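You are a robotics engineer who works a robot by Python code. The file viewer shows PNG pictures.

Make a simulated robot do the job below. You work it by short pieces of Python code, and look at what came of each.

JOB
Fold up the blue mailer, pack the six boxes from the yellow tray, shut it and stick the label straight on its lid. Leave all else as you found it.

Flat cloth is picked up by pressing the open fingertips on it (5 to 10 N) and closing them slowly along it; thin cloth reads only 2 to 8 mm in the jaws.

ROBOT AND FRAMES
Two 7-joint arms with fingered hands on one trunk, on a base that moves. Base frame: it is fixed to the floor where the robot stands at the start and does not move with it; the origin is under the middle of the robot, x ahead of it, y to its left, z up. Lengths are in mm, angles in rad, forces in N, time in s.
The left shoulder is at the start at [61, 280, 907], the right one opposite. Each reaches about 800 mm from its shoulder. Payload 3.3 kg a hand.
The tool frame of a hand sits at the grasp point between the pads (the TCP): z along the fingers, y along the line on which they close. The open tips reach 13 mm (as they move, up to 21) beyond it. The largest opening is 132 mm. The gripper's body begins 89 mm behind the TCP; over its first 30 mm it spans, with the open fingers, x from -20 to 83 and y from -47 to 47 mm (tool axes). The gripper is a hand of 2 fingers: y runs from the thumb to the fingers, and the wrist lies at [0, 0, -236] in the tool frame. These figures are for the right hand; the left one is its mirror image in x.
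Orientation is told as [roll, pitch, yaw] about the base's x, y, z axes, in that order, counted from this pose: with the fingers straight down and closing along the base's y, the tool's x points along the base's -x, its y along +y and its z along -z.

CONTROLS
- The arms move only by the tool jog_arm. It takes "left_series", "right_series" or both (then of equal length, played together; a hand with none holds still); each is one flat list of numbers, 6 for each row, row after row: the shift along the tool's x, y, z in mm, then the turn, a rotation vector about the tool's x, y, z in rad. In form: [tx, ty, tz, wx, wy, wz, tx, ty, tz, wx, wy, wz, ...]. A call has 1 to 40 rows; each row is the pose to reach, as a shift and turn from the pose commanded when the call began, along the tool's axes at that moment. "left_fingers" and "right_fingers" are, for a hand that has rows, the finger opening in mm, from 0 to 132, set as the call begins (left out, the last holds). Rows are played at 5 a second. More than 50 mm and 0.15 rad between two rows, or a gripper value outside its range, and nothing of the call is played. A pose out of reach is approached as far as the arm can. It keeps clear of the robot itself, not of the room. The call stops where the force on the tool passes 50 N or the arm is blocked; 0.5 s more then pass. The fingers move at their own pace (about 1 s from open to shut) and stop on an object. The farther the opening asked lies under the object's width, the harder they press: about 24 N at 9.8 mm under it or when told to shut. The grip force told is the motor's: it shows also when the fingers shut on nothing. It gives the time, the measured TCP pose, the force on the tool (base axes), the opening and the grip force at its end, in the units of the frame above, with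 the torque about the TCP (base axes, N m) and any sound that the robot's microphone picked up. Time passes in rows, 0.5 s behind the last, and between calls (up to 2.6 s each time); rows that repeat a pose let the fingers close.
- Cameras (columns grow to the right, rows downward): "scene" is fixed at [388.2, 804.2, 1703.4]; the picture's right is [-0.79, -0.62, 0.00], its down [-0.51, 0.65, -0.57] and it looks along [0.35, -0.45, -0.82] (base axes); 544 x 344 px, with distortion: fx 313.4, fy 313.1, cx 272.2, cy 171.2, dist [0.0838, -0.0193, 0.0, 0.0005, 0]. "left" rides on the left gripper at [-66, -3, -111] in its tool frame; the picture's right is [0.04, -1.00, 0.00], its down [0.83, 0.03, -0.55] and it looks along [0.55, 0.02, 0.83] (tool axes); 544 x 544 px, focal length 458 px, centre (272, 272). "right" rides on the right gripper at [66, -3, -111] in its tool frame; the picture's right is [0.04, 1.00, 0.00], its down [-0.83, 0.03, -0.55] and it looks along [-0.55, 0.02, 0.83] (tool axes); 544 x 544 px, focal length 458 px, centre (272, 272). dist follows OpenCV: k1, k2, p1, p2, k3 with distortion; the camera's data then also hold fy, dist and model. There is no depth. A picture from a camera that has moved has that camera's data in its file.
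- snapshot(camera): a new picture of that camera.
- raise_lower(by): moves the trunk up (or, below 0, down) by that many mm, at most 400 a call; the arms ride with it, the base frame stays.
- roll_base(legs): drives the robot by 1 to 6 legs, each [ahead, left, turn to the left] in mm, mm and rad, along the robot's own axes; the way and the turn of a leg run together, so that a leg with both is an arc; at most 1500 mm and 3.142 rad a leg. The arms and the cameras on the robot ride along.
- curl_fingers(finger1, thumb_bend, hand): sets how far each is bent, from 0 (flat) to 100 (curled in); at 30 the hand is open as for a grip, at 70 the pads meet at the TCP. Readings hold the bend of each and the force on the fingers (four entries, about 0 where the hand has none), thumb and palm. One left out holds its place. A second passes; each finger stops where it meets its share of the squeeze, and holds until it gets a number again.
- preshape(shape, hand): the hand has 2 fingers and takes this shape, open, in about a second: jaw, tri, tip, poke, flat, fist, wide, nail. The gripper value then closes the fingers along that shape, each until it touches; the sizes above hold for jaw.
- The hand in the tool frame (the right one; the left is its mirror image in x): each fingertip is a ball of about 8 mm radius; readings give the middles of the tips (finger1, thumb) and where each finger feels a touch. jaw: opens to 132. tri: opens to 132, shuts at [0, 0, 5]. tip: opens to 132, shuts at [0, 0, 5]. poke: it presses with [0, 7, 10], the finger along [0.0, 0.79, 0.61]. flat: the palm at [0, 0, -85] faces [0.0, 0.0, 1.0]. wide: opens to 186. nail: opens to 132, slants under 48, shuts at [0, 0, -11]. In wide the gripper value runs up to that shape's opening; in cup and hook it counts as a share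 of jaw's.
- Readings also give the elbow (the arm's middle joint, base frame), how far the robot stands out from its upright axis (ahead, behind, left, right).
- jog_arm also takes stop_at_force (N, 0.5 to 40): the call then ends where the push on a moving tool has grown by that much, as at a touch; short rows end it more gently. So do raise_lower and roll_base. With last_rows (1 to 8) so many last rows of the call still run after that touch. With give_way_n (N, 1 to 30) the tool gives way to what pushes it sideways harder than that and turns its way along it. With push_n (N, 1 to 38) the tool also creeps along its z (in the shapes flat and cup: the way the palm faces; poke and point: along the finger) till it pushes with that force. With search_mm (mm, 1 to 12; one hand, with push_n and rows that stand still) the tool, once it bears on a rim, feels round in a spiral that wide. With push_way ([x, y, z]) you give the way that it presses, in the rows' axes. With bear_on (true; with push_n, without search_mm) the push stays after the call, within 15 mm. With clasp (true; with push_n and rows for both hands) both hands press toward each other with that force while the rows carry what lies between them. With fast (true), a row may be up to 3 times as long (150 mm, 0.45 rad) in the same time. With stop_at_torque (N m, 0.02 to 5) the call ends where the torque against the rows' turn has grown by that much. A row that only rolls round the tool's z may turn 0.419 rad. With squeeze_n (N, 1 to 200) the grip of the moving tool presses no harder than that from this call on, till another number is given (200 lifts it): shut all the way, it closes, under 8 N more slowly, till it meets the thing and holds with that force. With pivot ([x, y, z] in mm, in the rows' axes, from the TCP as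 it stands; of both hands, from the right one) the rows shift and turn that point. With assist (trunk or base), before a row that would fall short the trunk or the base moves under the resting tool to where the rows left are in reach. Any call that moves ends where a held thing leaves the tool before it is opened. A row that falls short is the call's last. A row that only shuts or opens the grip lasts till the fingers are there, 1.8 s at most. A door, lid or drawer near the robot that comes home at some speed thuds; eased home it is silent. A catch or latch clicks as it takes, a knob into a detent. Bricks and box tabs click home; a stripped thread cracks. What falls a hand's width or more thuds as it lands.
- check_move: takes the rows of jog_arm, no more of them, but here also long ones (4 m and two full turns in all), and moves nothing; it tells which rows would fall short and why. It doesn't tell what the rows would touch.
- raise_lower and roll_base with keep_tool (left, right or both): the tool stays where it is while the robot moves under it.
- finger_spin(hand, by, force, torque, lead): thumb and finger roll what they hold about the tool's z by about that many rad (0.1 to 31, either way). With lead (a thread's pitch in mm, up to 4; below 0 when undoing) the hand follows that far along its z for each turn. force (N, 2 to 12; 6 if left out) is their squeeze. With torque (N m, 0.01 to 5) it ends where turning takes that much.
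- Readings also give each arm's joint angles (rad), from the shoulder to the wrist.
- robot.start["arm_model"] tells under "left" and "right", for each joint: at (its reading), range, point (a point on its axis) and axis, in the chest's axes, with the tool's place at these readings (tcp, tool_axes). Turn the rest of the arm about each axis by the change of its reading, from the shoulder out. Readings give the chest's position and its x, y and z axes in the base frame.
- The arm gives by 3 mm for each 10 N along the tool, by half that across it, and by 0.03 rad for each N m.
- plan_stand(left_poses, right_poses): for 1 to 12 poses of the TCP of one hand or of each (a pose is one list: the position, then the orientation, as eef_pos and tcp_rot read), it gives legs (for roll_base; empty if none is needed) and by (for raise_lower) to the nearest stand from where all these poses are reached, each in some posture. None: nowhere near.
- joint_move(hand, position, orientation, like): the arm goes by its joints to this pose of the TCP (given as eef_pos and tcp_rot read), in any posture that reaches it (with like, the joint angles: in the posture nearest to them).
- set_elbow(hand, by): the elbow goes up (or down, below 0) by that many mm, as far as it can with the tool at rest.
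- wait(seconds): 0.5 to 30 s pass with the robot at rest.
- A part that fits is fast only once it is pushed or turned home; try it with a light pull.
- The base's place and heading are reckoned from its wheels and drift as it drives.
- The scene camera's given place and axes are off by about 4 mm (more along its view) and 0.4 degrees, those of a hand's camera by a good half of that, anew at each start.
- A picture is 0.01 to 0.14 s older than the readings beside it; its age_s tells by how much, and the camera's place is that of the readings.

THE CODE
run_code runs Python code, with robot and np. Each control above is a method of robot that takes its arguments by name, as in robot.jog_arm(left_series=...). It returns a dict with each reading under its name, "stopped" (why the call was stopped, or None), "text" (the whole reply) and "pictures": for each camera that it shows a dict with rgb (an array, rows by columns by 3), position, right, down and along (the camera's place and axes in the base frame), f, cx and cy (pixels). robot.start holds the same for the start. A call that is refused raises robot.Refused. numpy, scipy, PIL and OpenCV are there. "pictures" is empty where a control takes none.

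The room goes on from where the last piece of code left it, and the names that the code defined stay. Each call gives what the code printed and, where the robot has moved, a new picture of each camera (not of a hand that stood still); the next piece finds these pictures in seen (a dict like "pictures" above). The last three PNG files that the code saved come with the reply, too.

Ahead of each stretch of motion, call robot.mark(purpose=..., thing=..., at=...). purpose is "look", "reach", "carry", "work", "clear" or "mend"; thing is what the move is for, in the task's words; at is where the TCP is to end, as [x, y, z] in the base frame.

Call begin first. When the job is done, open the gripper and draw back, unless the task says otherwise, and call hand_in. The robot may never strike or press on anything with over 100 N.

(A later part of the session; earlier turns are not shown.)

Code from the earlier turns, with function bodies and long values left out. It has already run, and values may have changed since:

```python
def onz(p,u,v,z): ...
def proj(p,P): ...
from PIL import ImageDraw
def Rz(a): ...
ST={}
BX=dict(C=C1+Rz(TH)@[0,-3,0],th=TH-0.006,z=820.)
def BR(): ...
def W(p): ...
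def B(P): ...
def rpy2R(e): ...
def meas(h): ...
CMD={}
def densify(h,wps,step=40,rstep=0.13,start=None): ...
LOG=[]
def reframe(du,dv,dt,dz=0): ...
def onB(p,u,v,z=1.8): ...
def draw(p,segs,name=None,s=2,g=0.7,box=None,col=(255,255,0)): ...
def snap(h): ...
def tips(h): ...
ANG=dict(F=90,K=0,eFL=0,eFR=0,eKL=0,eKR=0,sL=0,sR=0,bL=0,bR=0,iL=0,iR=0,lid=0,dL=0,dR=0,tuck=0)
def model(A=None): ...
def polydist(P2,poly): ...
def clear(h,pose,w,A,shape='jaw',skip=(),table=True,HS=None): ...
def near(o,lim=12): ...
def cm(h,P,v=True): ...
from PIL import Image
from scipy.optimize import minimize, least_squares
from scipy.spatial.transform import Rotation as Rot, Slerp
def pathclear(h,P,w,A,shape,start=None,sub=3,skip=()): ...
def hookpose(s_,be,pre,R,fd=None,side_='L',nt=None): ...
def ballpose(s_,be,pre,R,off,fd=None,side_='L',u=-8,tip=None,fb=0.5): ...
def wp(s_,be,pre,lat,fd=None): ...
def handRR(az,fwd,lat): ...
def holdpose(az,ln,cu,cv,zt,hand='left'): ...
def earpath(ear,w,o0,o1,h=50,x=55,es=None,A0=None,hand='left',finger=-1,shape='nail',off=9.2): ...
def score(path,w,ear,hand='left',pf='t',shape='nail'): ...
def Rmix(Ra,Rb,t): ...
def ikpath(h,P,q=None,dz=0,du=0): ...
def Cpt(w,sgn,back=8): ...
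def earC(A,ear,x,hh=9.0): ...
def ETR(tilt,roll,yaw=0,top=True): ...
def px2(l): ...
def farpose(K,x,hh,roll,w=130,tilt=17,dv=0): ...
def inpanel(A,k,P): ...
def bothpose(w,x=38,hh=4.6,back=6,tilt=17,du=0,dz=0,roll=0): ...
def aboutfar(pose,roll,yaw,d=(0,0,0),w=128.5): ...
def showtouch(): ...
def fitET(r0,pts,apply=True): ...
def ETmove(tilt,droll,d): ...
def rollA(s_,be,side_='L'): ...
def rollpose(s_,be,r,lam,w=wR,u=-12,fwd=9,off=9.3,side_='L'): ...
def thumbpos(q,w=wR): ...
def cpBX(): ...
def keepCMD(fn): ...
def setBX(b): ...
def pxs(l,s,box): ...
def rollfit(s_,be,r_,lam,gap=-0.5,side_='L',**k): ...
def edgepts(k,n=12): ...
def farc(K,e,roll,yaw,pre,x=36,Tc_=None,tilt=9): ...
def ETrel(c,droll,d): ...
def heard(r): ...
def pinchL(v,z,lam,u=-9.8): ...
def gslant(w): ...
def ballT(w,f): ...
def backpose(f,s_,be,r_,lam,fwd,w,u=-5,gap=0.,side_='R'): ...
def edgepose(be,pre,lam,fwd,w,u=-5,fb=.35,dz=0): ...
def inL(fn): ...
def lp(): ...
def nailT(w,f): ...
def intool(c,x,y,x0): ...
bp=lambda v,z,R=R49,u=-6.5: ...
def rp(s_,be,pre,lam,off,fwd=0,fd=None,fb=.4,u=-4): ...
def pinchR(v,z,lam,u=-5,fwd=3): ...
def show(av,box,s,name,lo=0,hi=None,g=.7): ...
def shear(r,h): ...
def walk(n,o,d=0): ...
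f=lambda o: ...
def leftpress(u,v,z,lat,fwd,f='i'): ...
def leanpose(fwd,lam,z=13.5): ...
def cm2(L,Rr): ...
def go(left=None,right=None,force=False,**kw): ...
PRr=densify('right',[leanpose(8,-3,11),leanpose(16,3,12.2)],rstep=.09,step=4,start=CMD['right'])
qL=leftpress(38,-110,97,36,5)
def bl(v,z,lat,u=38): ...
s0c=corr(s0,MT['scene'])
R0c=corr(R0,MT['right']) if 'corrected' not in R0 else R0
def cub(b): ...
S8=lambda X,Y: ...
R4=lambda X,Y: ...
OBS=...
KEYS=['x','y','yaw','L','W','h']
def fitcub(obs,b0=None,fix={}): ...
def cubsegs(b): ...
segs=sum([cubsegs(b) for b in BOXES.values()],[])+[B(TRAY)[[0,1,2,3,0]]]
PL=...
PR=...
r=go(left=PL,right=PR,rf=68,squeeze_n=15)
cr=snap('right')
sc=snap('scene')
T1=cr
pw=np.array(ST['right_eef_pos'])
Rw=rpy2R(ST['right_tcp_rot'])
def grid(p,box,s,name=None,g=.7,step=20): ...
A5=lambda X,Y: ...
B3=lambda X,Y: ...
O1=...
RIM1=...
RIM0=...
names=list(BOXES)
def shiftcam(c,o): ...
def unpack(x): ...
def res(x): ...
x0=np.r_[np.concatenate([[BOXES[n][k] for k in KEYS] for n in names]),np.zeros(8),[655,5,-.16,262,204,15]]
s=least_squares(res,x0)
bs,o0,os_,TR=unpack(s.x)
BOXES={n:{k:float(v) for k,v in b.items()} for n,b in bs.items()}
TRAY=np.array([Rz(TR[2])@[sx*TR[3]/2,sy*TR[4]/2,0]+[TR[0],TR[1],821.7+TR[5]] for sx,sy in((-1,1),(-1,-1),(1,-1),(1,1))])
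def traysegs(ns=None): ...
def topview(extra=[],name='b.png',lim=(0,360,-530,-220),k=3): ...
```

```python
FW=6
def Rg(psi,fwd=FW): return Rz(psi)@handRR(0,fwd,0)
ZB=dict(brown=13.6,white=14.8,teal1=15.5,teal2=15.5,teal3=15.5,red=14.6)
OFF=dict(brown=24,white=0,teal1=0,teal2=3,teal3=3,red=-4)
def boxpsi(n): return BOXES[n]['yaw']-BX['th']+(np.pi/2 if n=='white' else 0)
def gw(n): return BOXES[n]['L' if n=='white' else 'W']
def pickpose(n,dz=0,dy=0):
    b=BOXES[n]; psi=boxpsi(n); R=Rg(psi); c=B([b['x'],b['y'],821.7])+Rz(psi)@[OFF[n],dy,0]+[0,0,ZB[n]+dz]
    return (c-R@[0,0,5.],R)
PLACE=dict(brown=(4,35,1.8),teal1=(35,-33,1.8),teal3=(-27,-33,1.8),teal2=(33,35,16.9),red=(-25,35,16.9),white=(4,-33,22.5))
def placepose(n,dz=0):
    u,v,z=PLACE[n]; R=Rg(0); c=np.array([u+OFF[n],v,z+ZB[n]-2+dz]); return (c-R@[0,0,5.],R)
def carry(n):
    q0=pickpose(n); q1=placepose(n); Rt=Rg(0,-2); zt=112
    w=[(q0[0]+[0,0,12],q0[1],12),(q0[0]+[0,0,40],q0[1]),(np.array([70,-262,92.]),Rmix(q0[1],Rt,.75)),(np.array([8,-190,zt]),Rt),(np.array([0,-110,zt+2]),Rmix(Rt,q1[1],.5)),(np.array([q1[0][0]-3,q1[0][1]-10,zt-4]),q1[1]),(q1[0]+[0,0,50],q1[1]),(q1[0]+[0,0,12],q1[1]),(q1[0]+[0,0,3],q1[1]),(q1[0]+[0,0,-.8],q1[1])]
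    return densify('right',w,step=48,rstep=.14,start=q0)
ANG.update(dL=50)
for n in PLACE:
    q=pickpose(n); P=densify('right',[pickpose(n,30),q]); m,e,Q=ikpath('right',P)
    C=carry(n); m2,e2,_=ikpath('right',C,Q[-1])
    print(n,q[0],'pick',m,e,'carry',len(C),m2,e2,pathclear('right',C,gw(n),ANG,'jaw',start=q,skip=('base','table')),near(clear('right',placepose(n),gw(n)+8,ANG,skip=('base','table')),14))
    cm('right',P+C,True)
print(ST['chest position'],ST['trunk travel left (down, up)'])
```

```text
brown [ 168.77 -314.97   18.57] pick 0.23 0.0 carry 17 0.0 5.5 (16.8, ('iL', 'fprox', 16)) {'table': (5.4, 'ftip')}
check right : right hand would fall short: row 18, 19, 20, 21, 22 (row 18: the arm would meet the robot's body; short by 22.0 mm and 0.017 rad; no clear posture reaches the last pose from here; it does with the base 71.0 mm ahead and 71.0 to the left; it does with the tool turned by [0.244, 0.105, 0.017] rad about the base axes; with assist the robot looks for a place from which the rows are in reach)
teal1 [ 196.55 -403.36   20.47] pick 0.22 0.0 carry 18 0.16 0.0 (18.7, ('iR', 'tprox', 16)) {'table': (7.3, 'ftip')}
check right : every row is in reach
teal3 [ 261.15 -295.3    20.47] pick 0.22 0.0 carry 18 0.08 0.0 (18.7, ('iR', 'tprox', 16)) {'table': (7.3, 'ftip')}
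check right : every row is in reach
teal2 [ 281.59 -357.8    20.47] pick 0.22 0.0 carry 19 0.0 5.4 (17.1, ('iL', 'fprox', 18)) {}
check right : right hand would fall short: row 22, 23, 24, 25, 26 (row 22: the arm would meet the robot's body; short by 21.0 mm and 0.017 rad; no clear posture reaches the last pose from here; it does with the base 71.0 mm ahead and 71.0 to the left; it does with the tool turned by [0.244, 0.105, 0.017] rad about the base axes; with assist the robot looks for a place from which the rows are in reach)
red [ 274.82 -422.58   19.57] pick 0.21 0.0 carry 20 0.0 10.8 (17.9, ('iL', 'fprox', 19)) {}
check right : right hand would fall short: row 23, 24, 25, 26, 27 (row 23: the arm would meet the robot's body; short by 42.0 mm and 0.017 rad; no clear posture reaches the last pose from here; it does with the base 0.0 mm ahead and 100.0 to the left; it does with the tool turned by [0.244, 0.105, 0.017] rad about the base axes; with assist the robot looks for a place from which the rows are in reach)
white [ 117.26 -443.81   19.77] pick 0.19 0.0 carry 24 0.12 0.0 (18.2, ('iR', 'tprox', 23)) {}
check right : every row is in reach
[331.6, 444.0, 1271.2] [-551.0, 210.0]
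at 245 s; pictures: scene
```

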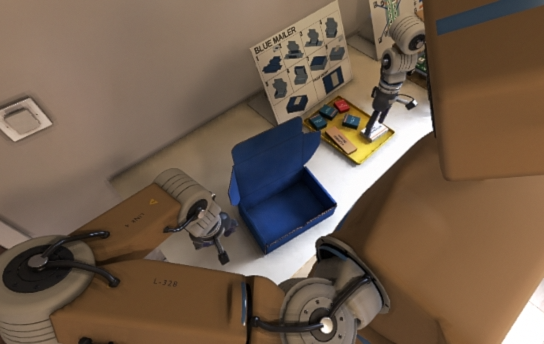

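```python
G=dict(brown=dict(turn=0,fw=5,off=24,zb=13.6,place=(4,-38,1.8,0)),
       teal3=dict(turn=0,fw=6,off=3,zb=15.5,place=(33,-38,16.9,0)),
       teal2=dict(turn=0,fw=5,off=3,zb=15.5,place=(-27,-38,16.9,0)),
       white=dict(turn=0,fw=16,off=0,zb=14.6,place=(2,40,1.8,90)),
       teal1=dict(turn=90,fw=18,off=0,zb=15.5,place=(2,61,20.5,90)),
       red=dict(turn=90,fw=10,off=0,zb=14.4,place=(2,17,20.5,90)))
def boxpsi(n): return BOXES[n]['yaw']-BX['th']+np.radians(G[n]['turn'])+(np.pi/2 if n=='white' else 0)
def gw(n): return BOXES[n]['L' if (n=='white' or G[n]['turn']) else 'W']
def pickpose(n,dz=0,dy=0):
    b=BOXES[n]; g=G[n]; psi=boxpsi(n); R=Rg(psi,g['fw']); c=B([b['x'],b['y'],821.7])+Rz(psi)@[g['off'],dy,0]+[0,0,g['zb']+dz]
    return (c-R@[0,0,5.],R)
def placepose(n,dz=0):
    g=G[n]; u,v,z,a=g['place']; a=np.radians(a); R=Rg(a,g['fw']); c=np.array([u,v,z+g['zb']-2+dz])+Rz(a)@[g['off'],0,0]; return (c-R@[0,0,5.],R)
def carry(n,zt=110):
    q0=pickpose(n); q1=placepose(n); a=np.radians(G[n]['place'][3]); Rt=Rg(a,-2) if a==0 else Rg(a,8); ub=-G[n]['off']*0
    w=[(q0[0]+[0,0,10],q0[1],12),(q0[0]+[0,0,42],q0[1]),(np.array([62,-266,95.]),Rmix(q0[1],Rt,.8)),(np.array([6,-190,zt]),Rt),(np.array([2,-112,zt+1]),Rmix(Rt,q1[1],.6)),(np.array([q1[0][0]-2,q1[0][1]-12,zt-12]),q1[1]),(q1[0]+[0,0,40],q1[1]),(q1[0]+[0,0,12],q1[1]),(q1[0]+[0,0,3],q1[1]),(q1[0]+[0,0,-.8],q1[1])]
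    return densify('right',w,step=49,rstep=.14,start=q0)
for n in G:
    q=pickpose(n); P=densify('right',[pickpose(n,30),q],step=140,rstep=.14); m,e,Q=ikpath('right',P)
    C=carry(n); m2,e2,_=ikpath('right',C,Q[-1])
    print(n,q[0],'pick',m,e,'carry',len(C),m2,e2,pathclear('right',C,gw(n),ANG,'jaw',start=q,skip=('base','table')),near(clear('right',placepose(n),gw(n)+8,ANG,skip=('base','table')),14))
    cm('right',P+C,True)
```

```text
brown [ 168.86 -314.97   18.58] pick 0.25 0.0 carry 15 0.17 0.0 (13.8, ('iR', 'tprox', 13)) {'table': (5.4, 'ftip'), 'iR': (12.8, 'tprox')}
check right : every row is in reach
teal3 [ 261.15 -295.3    20.47] pick 0.26 0.0 carry 17 0.18 0.0 (14.1, ('iR', 'tprox', 16)) {'iR': (13.5, 'tprox')}
check right : every row is in reach
teal2 [ 281.67 -357.76   20.48] pick 0.29 0.0 carry 17 0.11 0.0 (14.1, ('iR', 'tprox', 16)) {'iR': (13.5, 'tprox')}
check right : every row is in reach
white [ 117.38 -444.65   19.41] pick 0.2 0.0 carry 17 0.2 0.0 (17.0, ('K', 'tprox', 16)) {'table': (6.4, 'ftip')}
check right : every row is in reach
teal1 [ 197.89 -404.3    20.26] pick 0.2 0.0 carry 19 0.2 0.0 (18.0, ('lid', 'tprox', 18)) {}
check right : every row is in reach
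red [ 279.18 -424.05   19.32] pick 0.21 0.0 carry 19 0.2 0.0 (19.4, ('lid', 'tprox', 18)) {}
check right : every row is in reach
at 245 s; pictures: scene
```

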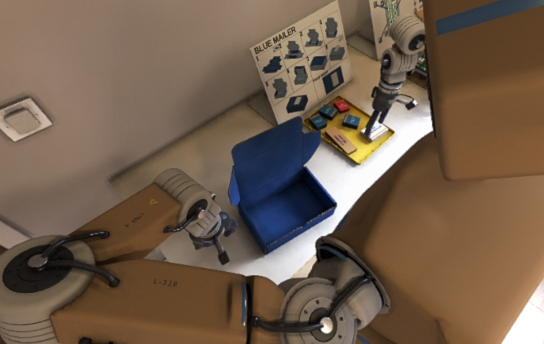

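```python
q=pickpose('brown',24,-.7)
P=densify('right',[(q[0]+[-18,-10,32],Rmix(CMD['right'][1],q[1],.8)),q],step=42)
robot.mark(purpose='reach',thing='brown 4 LINKS box',at=W(pickpose('brown')[0]).tolist())
r=go(right=P,rf=50)
cr=snap('right'); T2=cr; draw(cr,traysegs(),'a.png',s=2,g=.8); print(q[0],tips('right'))
```

```text
left  p [-24.23 219.45 135.5 ] z [0.16, -0.13, -0.98] y [-0.02, -0.99, 0.13] F [0.04 0.45 0.6 ] w 21.6 g 0.1 ff [0.0, 0.1, 0.0, 0.0, 0.0, 0.1]
      q [1.94, 0.82, -2.14, 2.33, -1.01, -0.13, 1.2] tips [[-0.7, 17.6, 4.2], [0.6, -19.7, 5.4]] jaw [64.0, 64.0]
right p [ 168.1  -318.02   38.4 ] z [0.09, 0.03, -1.0] y [-0.03, 1.0, 0.03] F [0.71 0.38 0.4 ] w 46.5 g 0.1 ff [0.1, 0.0, 0.0, 0.0, 0.1, 0.0]
      q [1.6, 0.73, -2.08, 1.72, -1.02, -0.12, 1.13] tips [[-0.6, 30.5, 5.0], [0.4, -33.0, 5.1]] jaw [56.0, 56.0]
t 245.9 stopped None ["right joints allow a turn about the tool's z of: [1.92, -4.189]"]
[ 168.88 -315.67   42.58] [array([ 168.19, -287.38,   34.32]), array([ 169.14, -350.85,   32.37])]
at 246 s; pictures: scene, right, a.png
```

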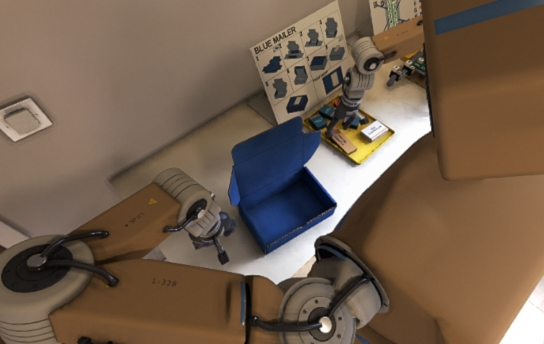

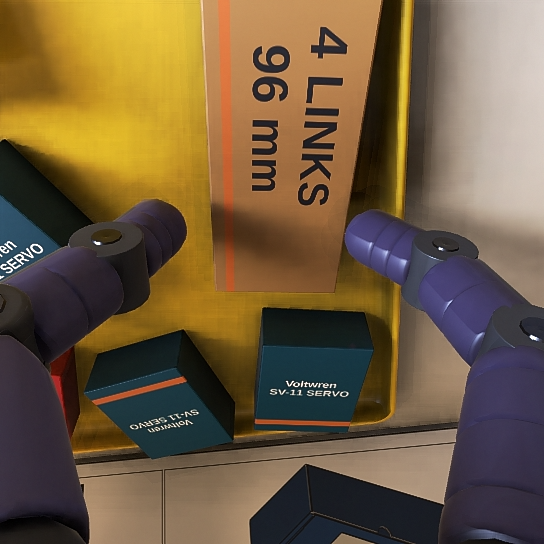

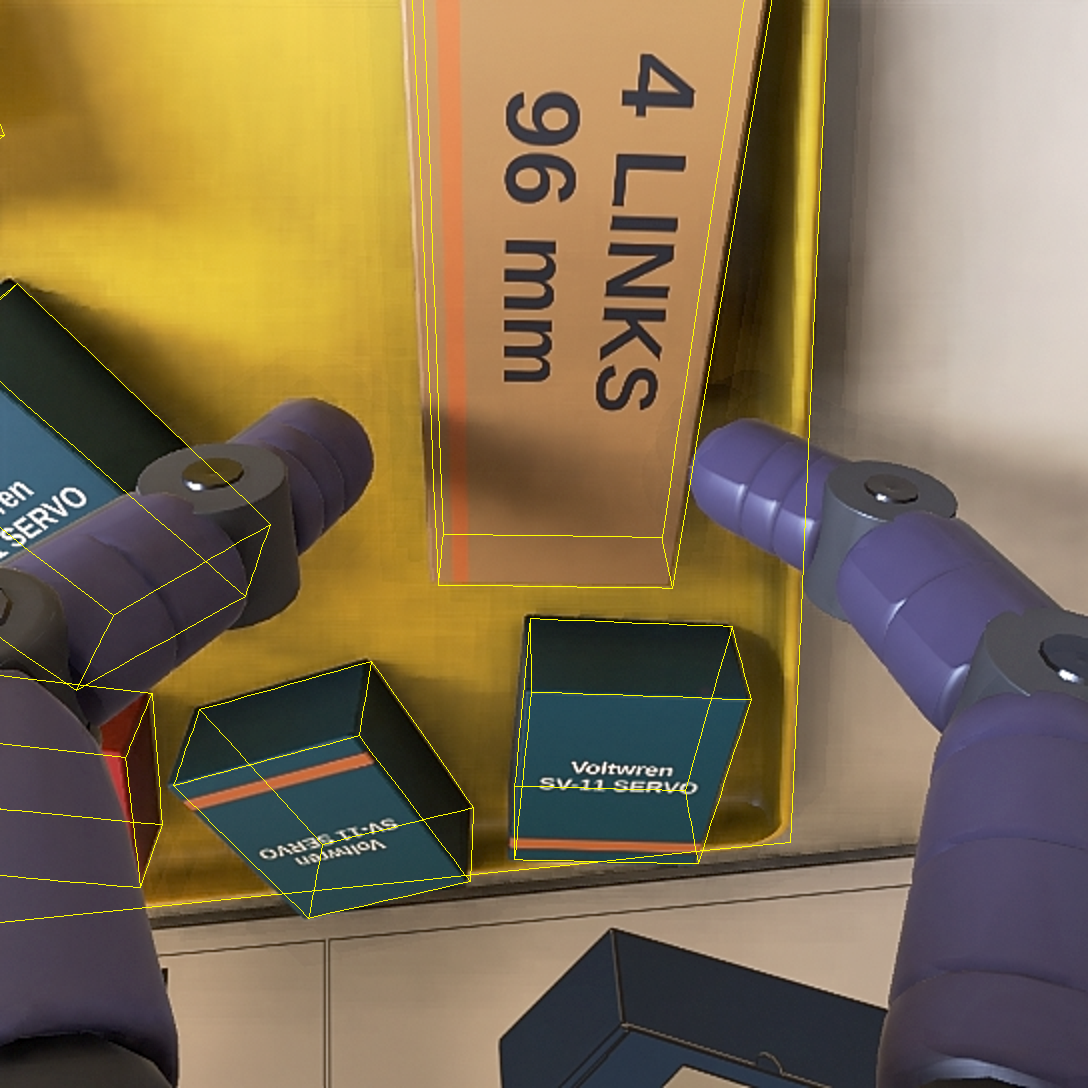

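```python
def fitE(pairs):
    c=np.mean([a[0] for a,b in pairs],0)
    def f(x):
        E=Rot.from_rotvec(x[3:]).as_matrix(); o=[]
        for (p,R),(pm,Rm) in pairs: o+=list((E@(p-c)+c+x[:3]-pm)/1.0)+list(Rot.from_matrix(E@R@Rm.T).as_rotvec()/0.007)
        return np.array(o)
    s=least_squares(f,np.zeros(6),x_scale=[1,1,1,.01,.01,.01]); E=Rot.from_rotvec(s.x[3:]).as_matrix()
    print('E',np.round(s.x,3),'res',np.round(s.fun.reshape(-1,6),1).tolist())
    return lambda q:(E@(q[0]-c)+c+s.x[:3],E@q[1])
def logm(r,h): return B(r[h+'_eef_pos']),BR().T@rpy2R(r[h+'_tcp_rot'])
k=[i for i,r_ in enumerate(LOG) if abs(r_['time_s']-236.7)<.06][0]
m1=logm(LOG[-2],'right'); m1=(m1[0]+[0,0,2.3],m1[1])
pairs=[(PRr[-1],logm(LOG[k],'right')),(PR[-1],m1),(CMD['right'],meas('right'))]
E=fitE(pairs); print(CMD['right'][0],E(CMD['right'])[0],meas('right')[0]); CMD['right']=E(CMD['right'])
PAIRS={'right':[(E(a),b) for a,b in pairs],'left':[]}
pl_=[(qL,logm(LOG[k],'left')),(CMD['left'],meas('left'))]; EL=fitE(pl_); CMD['left']=EL(CMD['left']); PAIRS['left']=[(EL(a),b) for a,b in pl_]
def refit(h,keep=5):
    PAIRS[h]=(PAIRS[h]+[(CMD[h],meas(h))])[-keep:]; E=fitE(PAIRS[h]); CMD[h]=E(CMD[h]); PAIRS[h]=[(E(a),b) for a,b in PAIRS[h]]
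for b in BOXES.values():
    d=BR()@[0,-1.0,0]; b['x']+=d[0]; b['y']+=d[1]
```

```text
E [-2.42 -2.99 -2.31  0.03 -0.   -0.  ] res [[0.3, -0.4, -0.4, 0.3, 0.2, -0.4], [1.4, 0.5, 0.2, -0.2, -0.2, 0.0], [-1.7, -0.1, 0.2, 0.8, -0.4, 0.1]]
[ 168.88 -315.67   42.58] [ 166.44 -318.1    38.58] [ 168.1  -318.02   38.4 ]
E [-0.5   0.16  2.79  0.01 -0.   -0.  ] res [[0.8, -0.6, 0.6, 0.7, 0.1, -0.7], [-0.8, 0.6, -0.6, 0.8, 0.3, -0.7]]
at 246 s; pictures: none, as the robot has not moved
```

```python
n='brown'
r=go(right=[pickpose(n,11,-.5),pickpose(n,3,-.5),pickpose(n,0,-.5)]); print(tips('right'))
if max(ST['right_finger forces'])<3:
    C=carry(n); print([np.round(q[0]).tolist() for q in C])
    robot.mark(purpose='carry',thing='brown 4 LINKS box',at=W(placepose(n)[0]).tolist())
    k=[i for i,q in enumerate(C) if q[0][1]>-60][0]
    r=go(right=[pickpose(n,0,-.5)]*2+C[:k+1],rf=0,squeeze_n=15); print(heard(r),BR().T@np.array(r['right_moment']))
    cr=snap('right'); draw(cr,model(),'a.png',s=2,g=.6)
```

```text
left  p [-24.54 219.44 135.5 ] z [0.16, -0.13, -0.98] y [-0.02, -0.99, 0.13] F [ 0.47  0.18 -0.6 ] w 21.6 g 0.0 ff [0.1, 0.1, 0.1, 0.0, 0.0, 0.1]
      q [1.93, 0.82, -2.14, 2.32, -1.01, -0.14, 1.2] tips [[-0.7, 17.6, 4.2], [0.6, -19.7, 5.4]] jaw [64.0, 64.0]
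right p [ 170.19 -316.77   18.9 ] z [0.08, 0.01, -1.0] y [-0.03, 1.0, 0.0] F [ 0.81 -0.97  4.1 ] w 48.4 g 0.0 ff [3.2, 0.0, 0.1, 0.0, 0.1, 0.0]
      q [1.57, 0.68, -2.11, 1.66, -0.98, -0.14, 1.14] tips [[-0.6, 30.5, 5.0], [0.5, -34.2, 5.0]] jaw [56.0, 55.0]
t 247.0 stopped None ['right_touch: [[1.5, 39.6, 5.3], -]', "right joints allow a turn about the tool's z of: [1.92, -4.189]"]
[array([ 170.26, -286.24,   14.06]), array([ 171.19, -350.94,   13.77])]
at 247 s; pictures: scene, right
```

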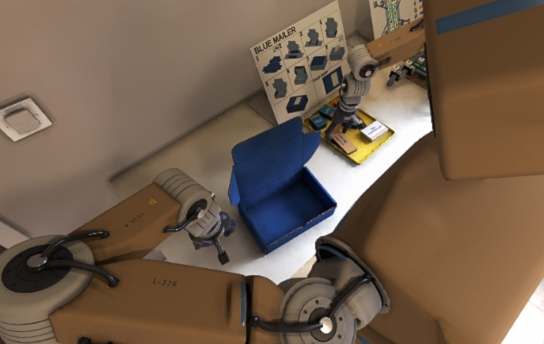

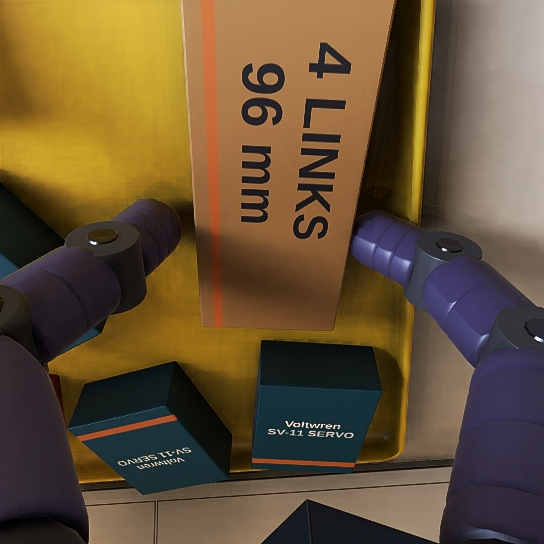

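```python
C=carry(n); print([np.round(q[0]).tolist() for q in C])
robot.mark(purpose='carry',thing='brown 4 LINKS box',at=W(placepose(n)[0]).tolist())
k=[i for i,q in enumerate(C) if q[0][1]>-60][0]
r=go(right=[pickpose(n,0,-1)]*2+C[:k+1],rf=0,squeeze_n=15); print(heard(r),BR().T@np.array(r['right_moment']),CMD['right'][0])
cr=snap('right'); draw(cr,model(),'a.png',s=2,g=.6)
```

```text
[[169.0, -316.0, 29.0], [169.0, -316.0, 61.0], [133.0, -299.0, 72.0], [98.0, -283.0, 84.0], [62.0, -266.0, 95.0], [34.0, -228.0, 102.0], [6.0, -190.0, 110.0], [4.0, -151.0, 110.0], [2.0, -112.0, 111.0], [14.0, -81.0, 104.0], [26.0, -50.0, 98.0], [28.0, -38.0, 58.0], [28.0, -38.0, 30.0], [28.0, -38.0, 21.0], [28.0, -38.0, 18.0]]
left  p [-25.3  220.54 134.1 ] z [0.16, -0.13, -0.98] y [-0.02, -0.99, 0.13] F [0.21 0.3  0.6 ] w 21.6 g 0.0 ff [0.0, 0.0, 0.0, 0.0, 0.0, 0.0]
      q [1.95, 0.82, -2.14, 2.33, -1.01, -0.12, 1.21] tips [[-0.7, 17.6, 4.2], [0.6, -19.7, 5.4]] jaw [64.0, 64.0]
right p [ 25.67 -48.49  97.9 ] z [0.09, -0.0, -1.0] y [-0.0, 1.0, -0.0] F [-0.35  0.08 -0.9 ] w 38.2 g 15.1 ff [14.3, 0.1, 0.1, 0.1, 14.3, 0.0]
      q [1.74, -0.18, -1.94, 1.71, -1.2, 0.02, 2.08] tips [[0.3, 28.4, 4.7], [-0.8, -26.9, 5.5]] jaw [58.0, 59.0]
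t 251.1 stopped None ['right_touch: [[-0.5, 23.2, 4.7], [0.2, -21.3, 3.8]]', "right joints allow a turn about the tool's z of: [0.873, -1.92]"]
[] [ 0.01 -0.05  0.02] [ 25.56 -50.    98.  ]
at 251 s; pictures: scene, right, a.png
```

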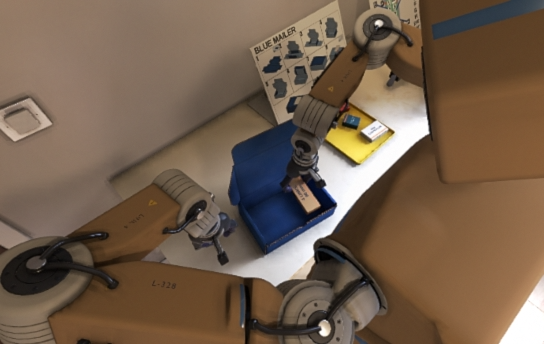

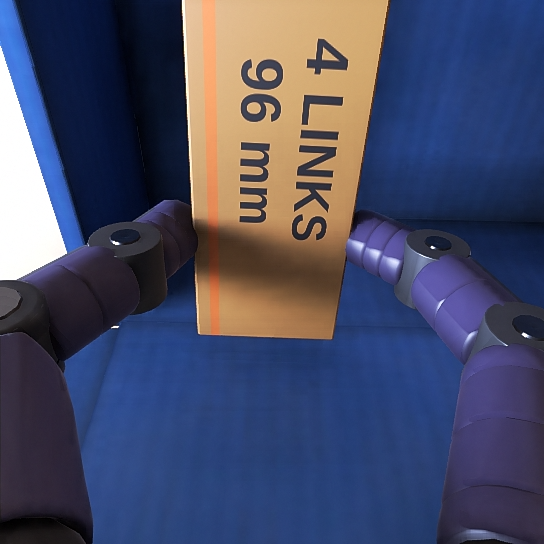

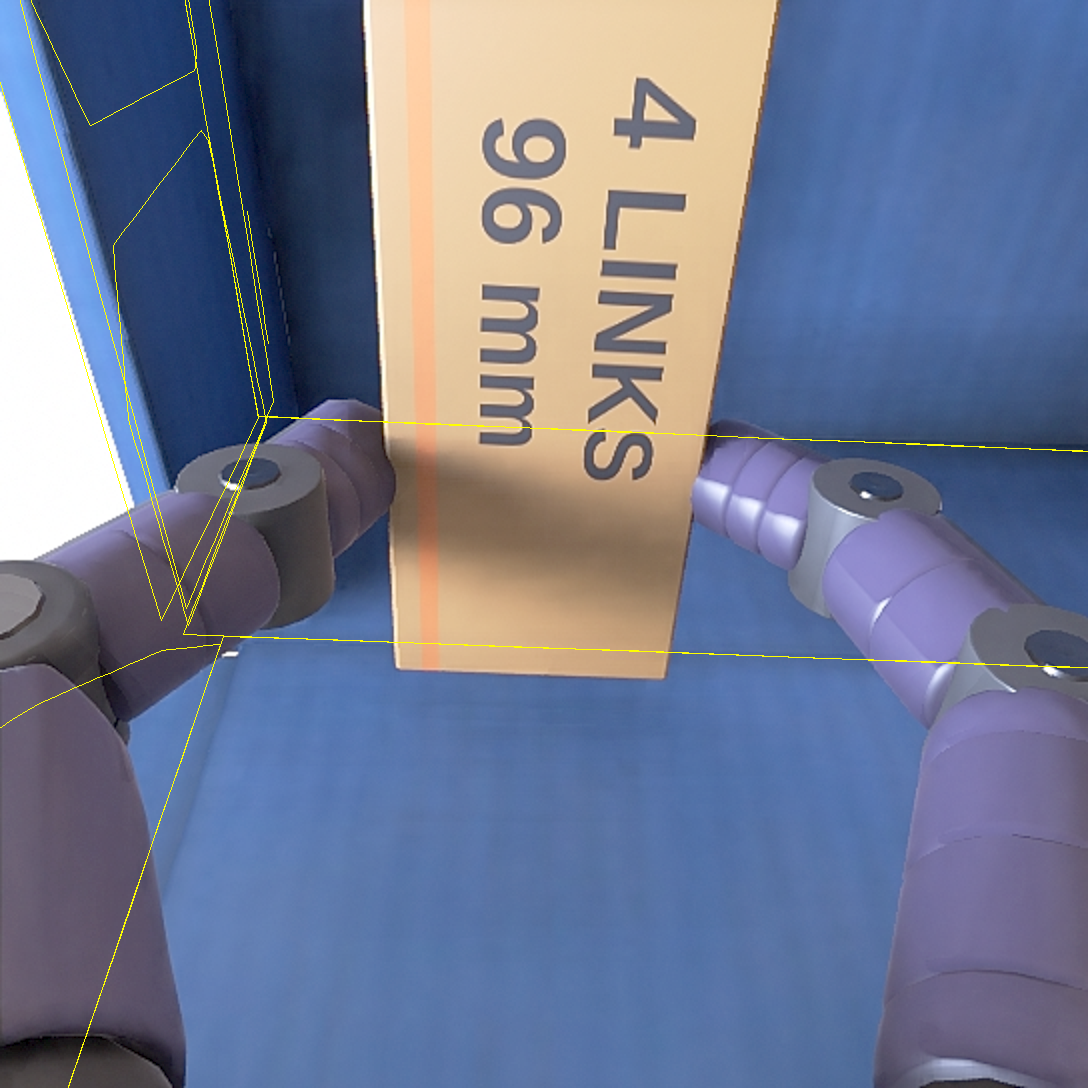

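```python
refit('right')
for nm,(x,y,z) in dict(tabA=(273,220,2.2),tabB=(290,345,2.2),backA=(770,430,1.8),backB=(1080,447,1.8),notch=(240,652,73),topin=(50,110,76),topin2=(165,470,76),topout=(0,95,76),topout2=(130,500,76)).items(): print(nm,onB(cr,x/2-.25,y/2-.25,z))
print(onB(cr,198.5,334.5,98-5+3.5),onB(cr,332.5,339,98-5+3.5),onB(cr,183,2,98-5+3.5),onB(cr,388,2,98-5+3.5))
grid(cr,(0,0,200,360),4,'a.png',g=.45)
```

```text
E [ 0.03  0.38 -0.03 -0.   -0.   -0.  ] res [[0.3, -0.0, -0.5, 0.3, 0.1, -0.4], [1.4, 0.9, 0.3, -0.2, -0.2, 0.0], [-1.7, 0.3, 0.2, 0.8, -0.4, 0.1], [-0.1, -1.1, -0.0, 0.1, 0.2, -0.3]]
tabA [  25.89 -108.44    2.2 ]
tabB [  55.67 -108.6     2.2 ]
backA [73.75 10.17  1.8 ]
backB [74.91 90.46  1.8 ]
notch [  87.12 -106.85   73.  ]
topin [ -13.88 -113.66   76.  ]
topin2 [  41.43 -110.94   76.  ]
topout [ -15.38 -119.48   76.  ]
topout2 [  47.94 -118.23   76.  ]
[ 65.36 -71.18  96.5 ] [ 65.2  -26.66  96.5 ] [-30.67 -68.88  96.5 ] [-32.53 -28.09  96.5 ]
at 251 s; pictures: a.png
```

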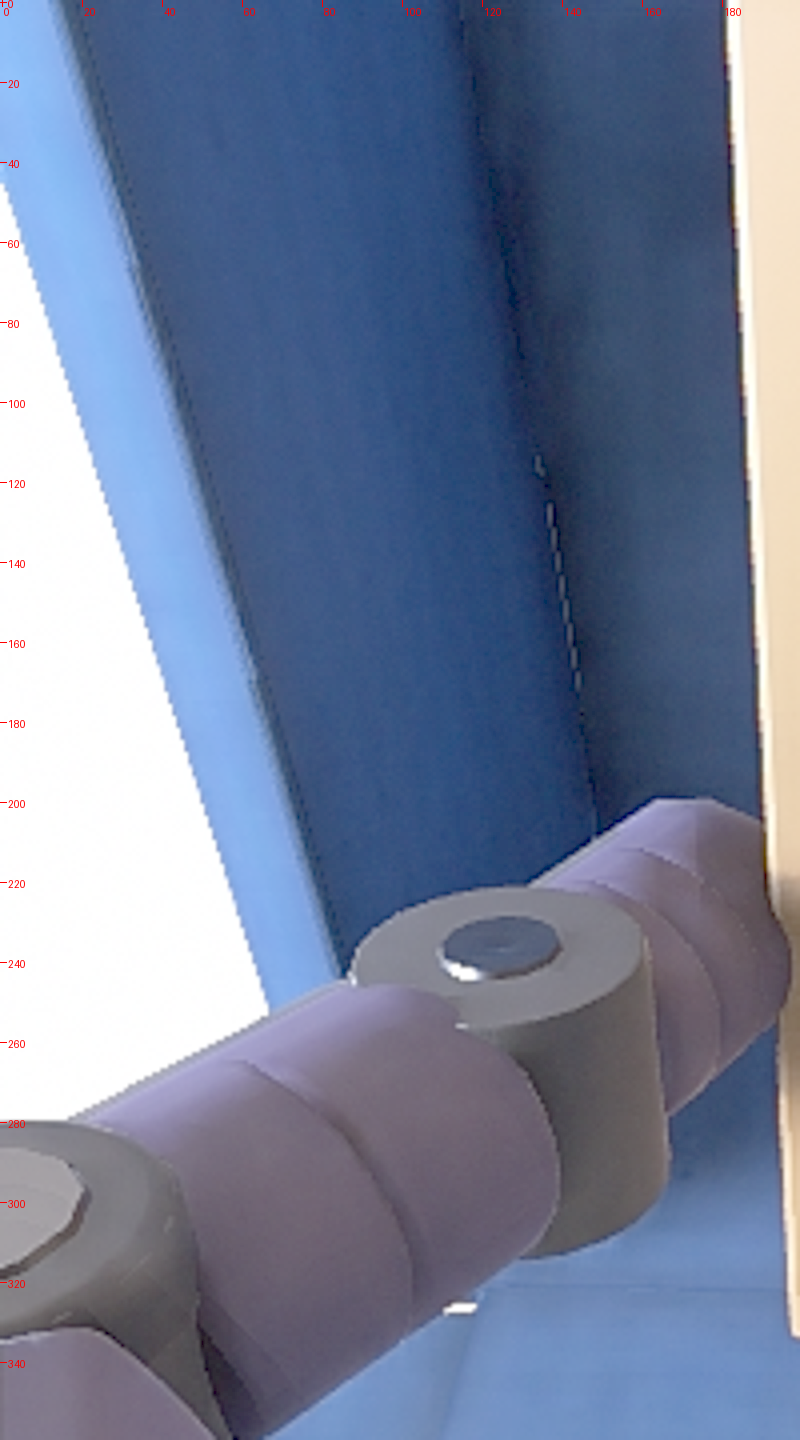

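```python
def reframeAll(du,dv,dt=0):
    old={h:[((W(a[0]),BR()@a[1]),(W(b[0]),BR()@b[1])) for a,b in PAIRS[h]] for h in PAIRS}
    reframe(du,dv,dt)
    for h in old: PAIRS[h]=[((B(a[0]),BR().T@a[1]),(B(b[0]),BR().T@b[1])) for a,b in old[h]]
reframeAll(-0.7,2.8); BXR=cpBX(); ANG.update(K=82.5)
G['brown']['place']=(2.5,-38,1.8,0); G['teal3']['zb']=16.8
q1=placepose('brown')
r=go(right=[(q1[0]+[0,-3,50],q1[1]),(q1[0]+[0,0,18],q1[1]),(q1[0]+[0,0,7],q1[1]),(q1[0]+[0,0,2],q1[1]),(q1[0]+[0,0,-.5],q1[1])]); print(heard(r),q1[0])
cr=snap('right'); draw(cr,model(),'a.png',s=1,g=.6)
```

```text
left  p [-24.63 217.83 134.  ] z [0.16, -0.13, -0.98] y [-0.02, -0.99, 0.13] F [-0.23  0.87  0.  ] w 21.6 g 0.0 ff [0.0, 0.0, 0.0, 0.0, 0.1, 0.1]
      q [1.95, 0.82, -2.14, 2.33, -1.01, -0.13, 1.21] tips [[-0.7, 17.6, 4.2], [0.6, -19.7, 5.4]] jaw [64.0, 64.0]
right p [ 25.   -37.12  17.  ] z [0.09, -0.0, -1.0] y [-0.0, 1.0, -0.0] F [ 0.61 -0.19 -1.1 ] w 38.2 g 15.0 ff [14.4, 0.0, 0.1, 0.1, 14.2, 0.0]
      q [1.51, -0.26, -2.06, 1.48, -1.13, -0.11, 1.94] tips [[0.3, 28.4, 4.7], [-0.8, -26.9, 5.5]] jaw [58.0, 59.0]
t 252.4 stopped None ['right_touch: [[-0.3, 23.2, 4.6], [-0.1, -22.2, 4.8]]', "right joints allow a turn about the tool's z of: [1.222, -0.698]"]
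[] [ 26.06 -38.    18.38]
at 252 s; pictures: scene, right, a.png
```

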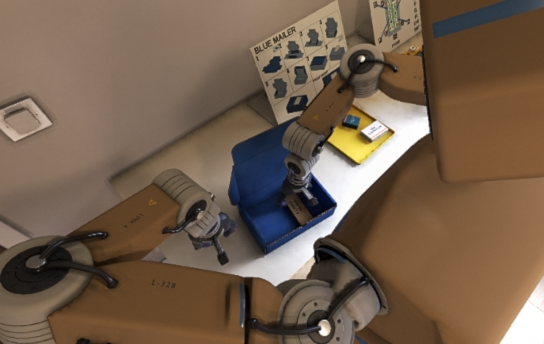

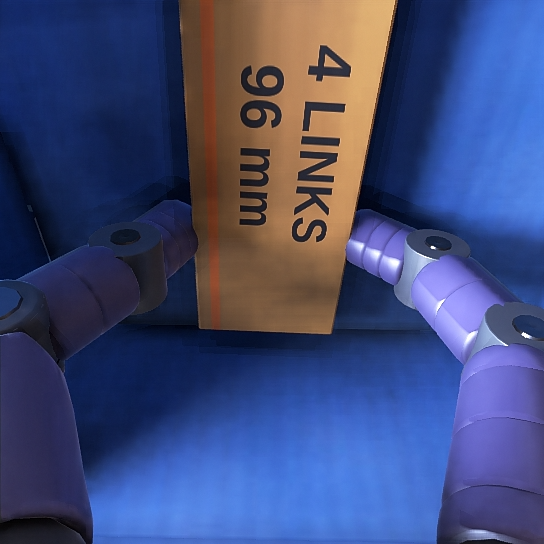

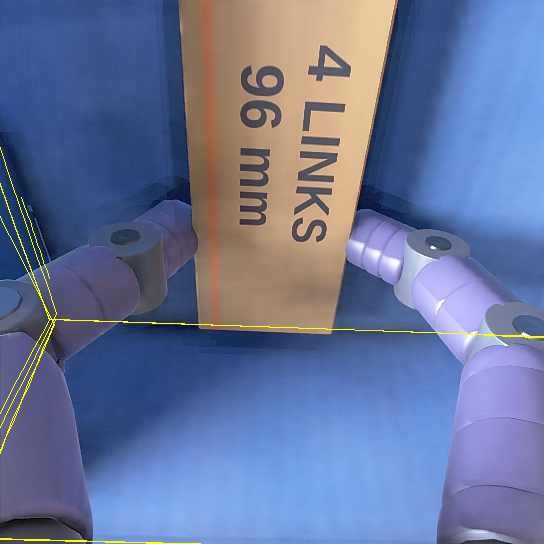

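```python
def back(n,dy=0,zt=102):
    p,R=CMD['right']; q=pickpose(n,0,dy); yawed=abs(R[1,1])<.5
    Rt=Rg(np.pi/2,8) if yawed else Rg(0,-2)
    w=[(p+[0,0,1],R),(p+[0,0,28],R),(np.array([p[0]-3,p[1]-10,zt-14]),R),(np.array([4,-115,zt+2]),Rmix(R,Rt,.6)),(np.array([10,-192,zt]),Rmix(Rt,q[1],.12)),(np.array([75,-268,92.]),Rmix(Rt,q[1],.4)),(q[0]+[-14,4,48],Rmix(Rt,q[1],.97)),(q[0]+[0,0,24],q[1]),(q[0]+[0,0,10],q[1]),(q[0]+[0,0,3],q[1]),q]
    return densify('right',w,step=49,rstep=.14)
def fingersvs(q,w):
    out=[]
    for f in'it':
        c=q[0]+q[1]@ballT(w,f); ds={n:round(float(polydist(c[None,:2],B(cub(b))[:4,:2])[0]-8),1) for n,b in BOXES.items() if n not in DONE}
        Tq=B(TRAY)[:,:2]; ds['rim']=round(min(abs(np.cross(np.r_[(b-a)/np.linalg.norm(b-a),0],np.r_[c[:2]-a,0])[2]) for a,b in zip(Tq,np.roll(Tq,-1,0)))-1.5-8.5,1)
        out.append({k:v for k,v in ds.items() if v<15})
    return out
DONE=['brown']; n='teal3'
P=back(n,-1.3); print(len(P),pathclear('right',P[1:],50,ANG,'jaw',start=P[0],skip=('base','table')),fingersvs(P[-1],50))
robot.mark(purpose='reach',thing='teal SV-11 SERVO box',at=W(P[-1][0]).tolist())
r=go(right=P,rf=50); print(heard(r),P[-1][0],tips('right'))
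cr=snap('right'); draw(cr,traysegs(['teal1','teal2','teal3','red']),'a.png',s=2,g=.7)
```

```text
18 (7.0, ('iR', 'ttip', 2)) [{'teal3': 2.3, 'rim': np.float64(-0.4)}, {'teal2': 3.9, 'teal3': 4.9}]
left  p [-24.34 216.55 133.6 ] z [0.16, -0.13, -0.98] y [-0.02, -0.99, 0.13] F [0.09 0.04 0.1 ] w 21.6 g 0.0 ff [0.0, 0.0, 0.1, 0.1, 0.0, 0.1]
      q [1.95, 0.82, -2.14, 2.33, -1.01, -0.12, 1.21] tips [[-0.7, 17.6, 4.2], [0.6, -19.7, 5.4]] jaw [64.0, 64.0]
right p [ 262.88 -300.54   20.7 ] z [0.11, -0.0, -0.99] y [0.0, 1.0, -0.0] F [-0.26 -0.43 -1.2 ] w 48.5 g 0.1 ff [0.0, 0.1, 0.0, 0.0, 0.1, 0.0]
      q [1.57, 0.43, -2.18, 1.14, -0.93, 0.14, 0.99] tips [[0.0, 33.1, 5.2], [0.2, -33.4, 5.6]] jaw [55.0, 56.0]
t 256.8 stopped None ["right joints allow a turn about the tool's z of: [2.443, -4.189]"]
[] [ 261.84 -300.4    21.77] [array([ 263.5 , -267.45,   15.46]), array([ 263.2 , -333.95,   15.18])]
at 257 s; pictures: scene, right, a.png
```

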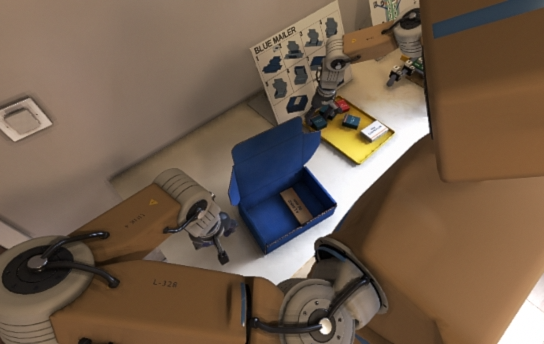

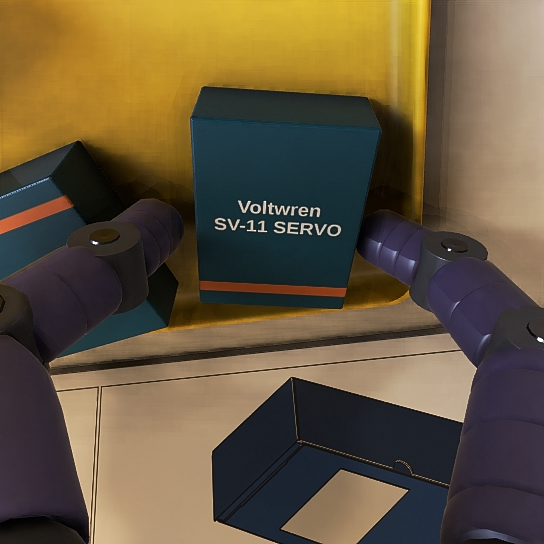

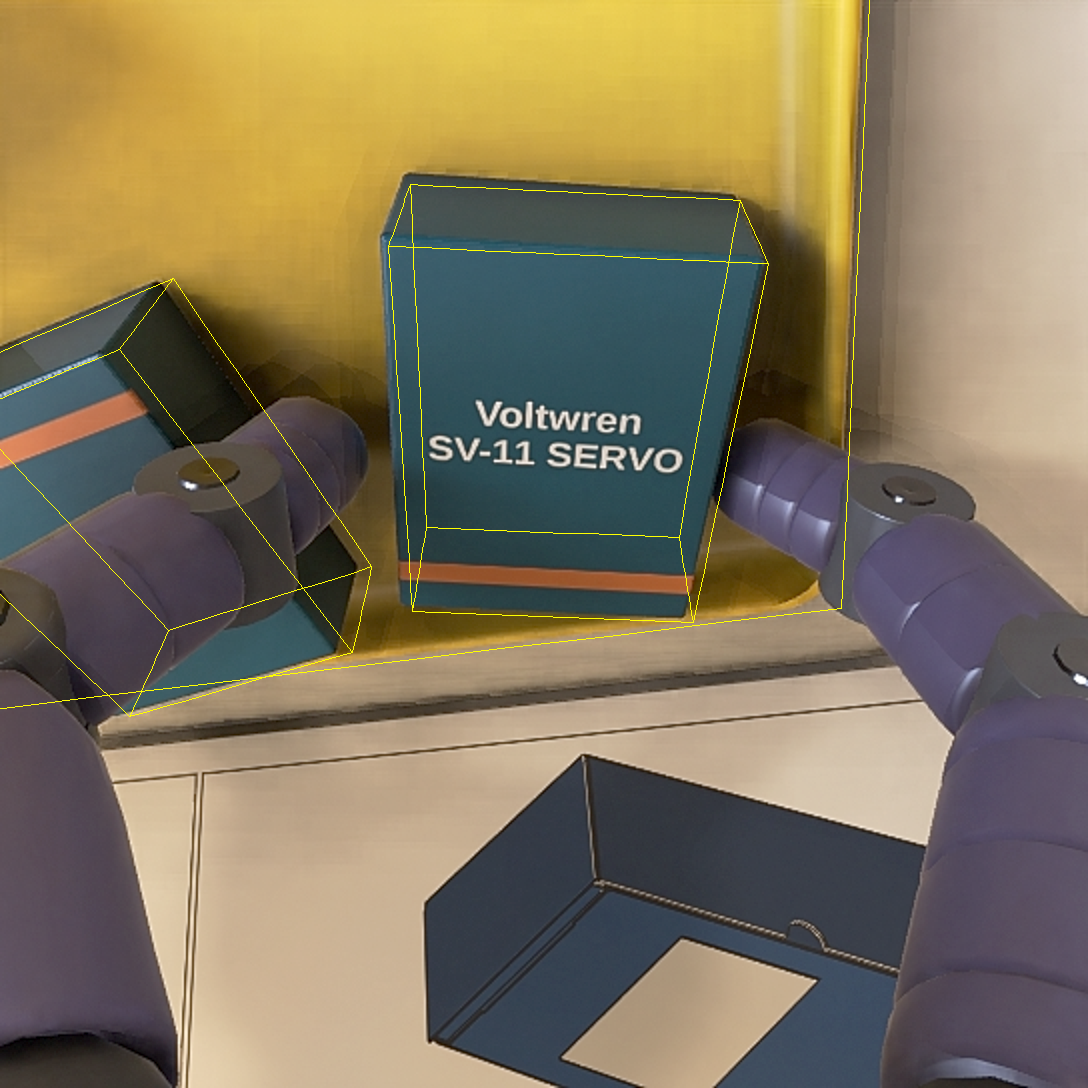

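```python
DZ=-2.0
def dopack(n,dy=0,sq=12):
    C=carry(n); q0=CMD['right']; d=q0[0]-pickpose(n)[0]
    C=[(p+d*(i<2)+[0,0,DZ*(p[2]<60 and p[1]>-150)],R) for i,(p,R) in enumerate(C)]
    robot.mark(purpose='carry',thing=NAMES[n],at=W(C[-1][0]).tolist())
    print(len(C),C[-1][0])
    r=go(right=[q0]*2+C,rf=0,squeeze_n=sq); print(heard(r)); return r
NAMES=dict(teal1='teal SV-11 SERVO box',teal2='teal SV-11 SERVO box',teal3='teal SV-11 SERVO box',red='red SCREWS M3 box',white='white ARM CONTROLLER box')
G['teal3']['place']=(34.5,-38,16.9,0)
r=dopack('teal3')
cr=snap('right'); draw(cr,model(),'a.png',s=1,g=.6)
```

```text
17 [ 36.98 -38.    33.87]
left  p [-23.96 217.77 134.1 ] z [0.16, -0.13, -0.98] y [-0.02, -0.99, 0.13] F [ 0.29 -0.74  0.  ] w 21.6 g 0.1 ff [0.0, 0.0, 0.0, 0.1, 0.0, 0.0]
      q [1.96, 0.82, -2.14, 2.33, -1.01, -0.12, 1.21] tips [[-0.7, 17.6, 4.2], [0.6, -19.7, 5.4]] jaw [64.0, 64.0]
right p [ 37.03 -37.67  34.5 ] z [0.11, -0.0, -0.99] y [-0.0, 1.0, -0.0] F [-0.45 -0.5   4.9 ] w 39.8 g 12.1 ff [11.3, 0.1, 0.0, 0.0, 12.5, 0.1]
      q [1.59, -0.25, -2.06, 1.51, -1.12, -0.07, 1.96] tips [[0.7, 28.7, 4.8], [0.3, -26.1, 3.7]] jaw [58.0, 59.0]
t 261.2 stopped None ['right_touch: [[-0.8, 23.3, 5.4], [0.3, -20.9, 4.1]]', "right joints allow a turn about the tool's z of: [1.222, -0.698]"]
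[]
at 261 s; pictures: scene, right, a.png
```

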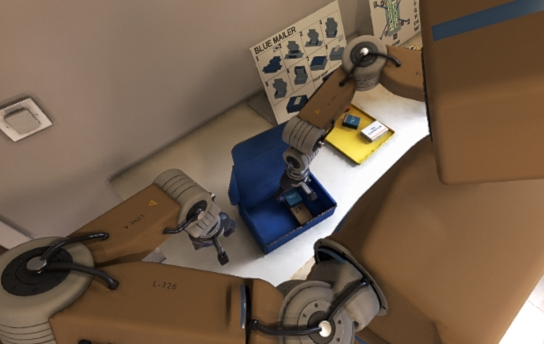

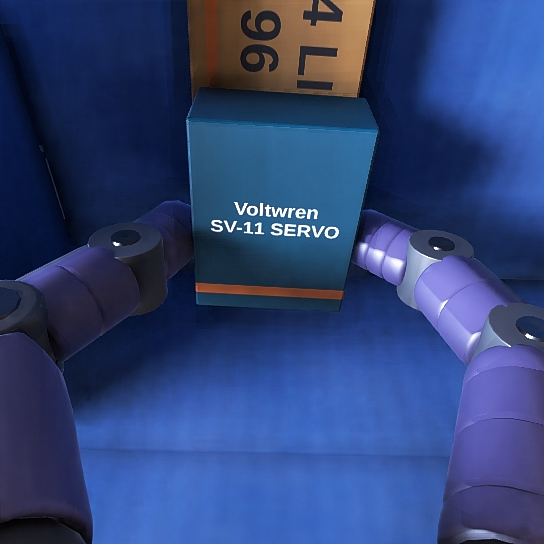

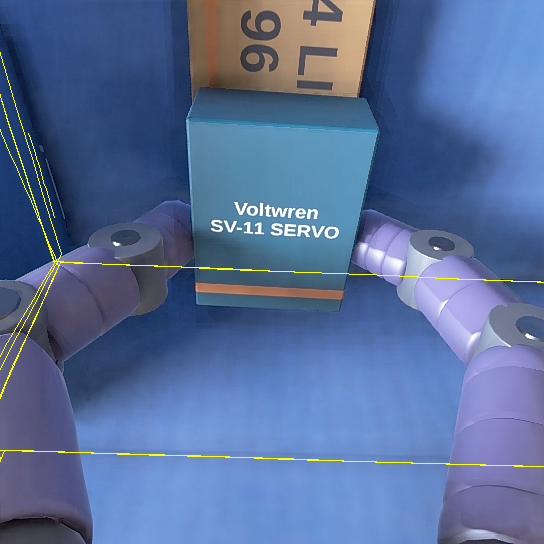

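```python
print(onB(cr,200,87.5,16),onB(cr,362,97,16),onB(cr,196.5,305,36.7),onB(cr,341,311,36.7))
DONE.append('teal3'); n='teal2'
for k in('teal2','red','teal1'):
    d=BR()@[-.5,-1.0,0]; BOXES[k]['x']+=d[0]; BOXES[k]['y']+=d[1]
G[n]['zb']=16.3
def back(n,dy=0,zt=106):
    p,R=CMD['right']; q=pickpose(n,0,dy); yawed=abs(R[1,1])<.5
    Rt=Rg(np.pi/2,8) if yawed else Rg(0,-2)
    w=[(p+[0,0,1.5],R),(p+[0,0,28],R),(np.array([p[0]-3,p[1]-6,zt-9]),R),(np.array([4,-115,zt+2]),Rmix(R,Rt,.6)),(np.array([10,-192,zt-2]),Rmix(Rt,q[1],.12)),(np.array([75,-268,92.]),Rmix(Rt,q[1],.4)),(q[0]+[-14,4,48],Rmix(Rt,q[1],.97)),(q[0]+[0,0,24],q[1]),(q[0]+[0,0,10],q[1]),(q[0]+[0,0,3],q[1]),q]
    return densify('right',w,step=49,rstep=.14)
P=back(n,1.0); print(len(P),pathclear('right',P[1:],51,ANG,'jaw',start=P[0],skip=('base','table')),fingersvs(P[-1],51))
robot.mark(purpose='reach',thing=NAMES[n],at=W(P[-1][0]).tolist())
r=go(right=P,rf=51); print(heard(r),P[-1][0],tips('right'))
cr=snap('right'); draw(cr,traysegs(['teal1','teal2','red']),'a.png',s=2,g=.7)
```

```text
[  3.26 -57.94  16.  ] [  3.54 -15.47  16.  ] [ 61.86 -59.42  36.7 ] [ 61.98 -14.77  36.7 ]
19 (13.4, ('iR', 'ttip', 2)) [{'teal2': 5.1}, {'red': 9.8, 'teal2': 3.1}]
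left  p [-24.23 216.81 133.  ] z [0.16, -0.13, -0.98] y [-0.02, -0.99, 0.13] F [-0.45 -0.5   0.1 ] w 21.6 g 0.0 ff [0.0, 0.0, 0.0, 0.0, 0.0, 0.1]
      q [1.96, 0.82, -2.14, 2.33, -1.01, -0.12, 1.21] tips [[-0.7, 17.6, 4.2], [0.6, -19.7, 5.4]] jaw [64.0, 64.0]
right p [ 281.93 -360.73   21.3 ] z [0.08, 0.03, -1.0] y [-0.41, 0.91, -0.0] F [ 0.54 -0.   -1.2 ] w 51.3 g 0.0 ff [0.0, 0.0, 0.0, 0.0, 0.0, 0.1]
      q [1.56, 0.51, -2.24, 0.98, -0.88, 0.3, 0.39] tips [[-0.8, 32.7, 5.2], [0.2, -33.6, 3.9]] jaw [55.0, 54.0]
t 265.3 stopped None ["right joints allow a turn about the tool's z of: [3.316, -3.491]"]
[] [ 281.46 -361.65   21.28] [array([ 269.66, -330.41,   16.13]), array([ 295.85, -391.32,   17.46])]
at 265 s; pictures: scene, right, a.png
```

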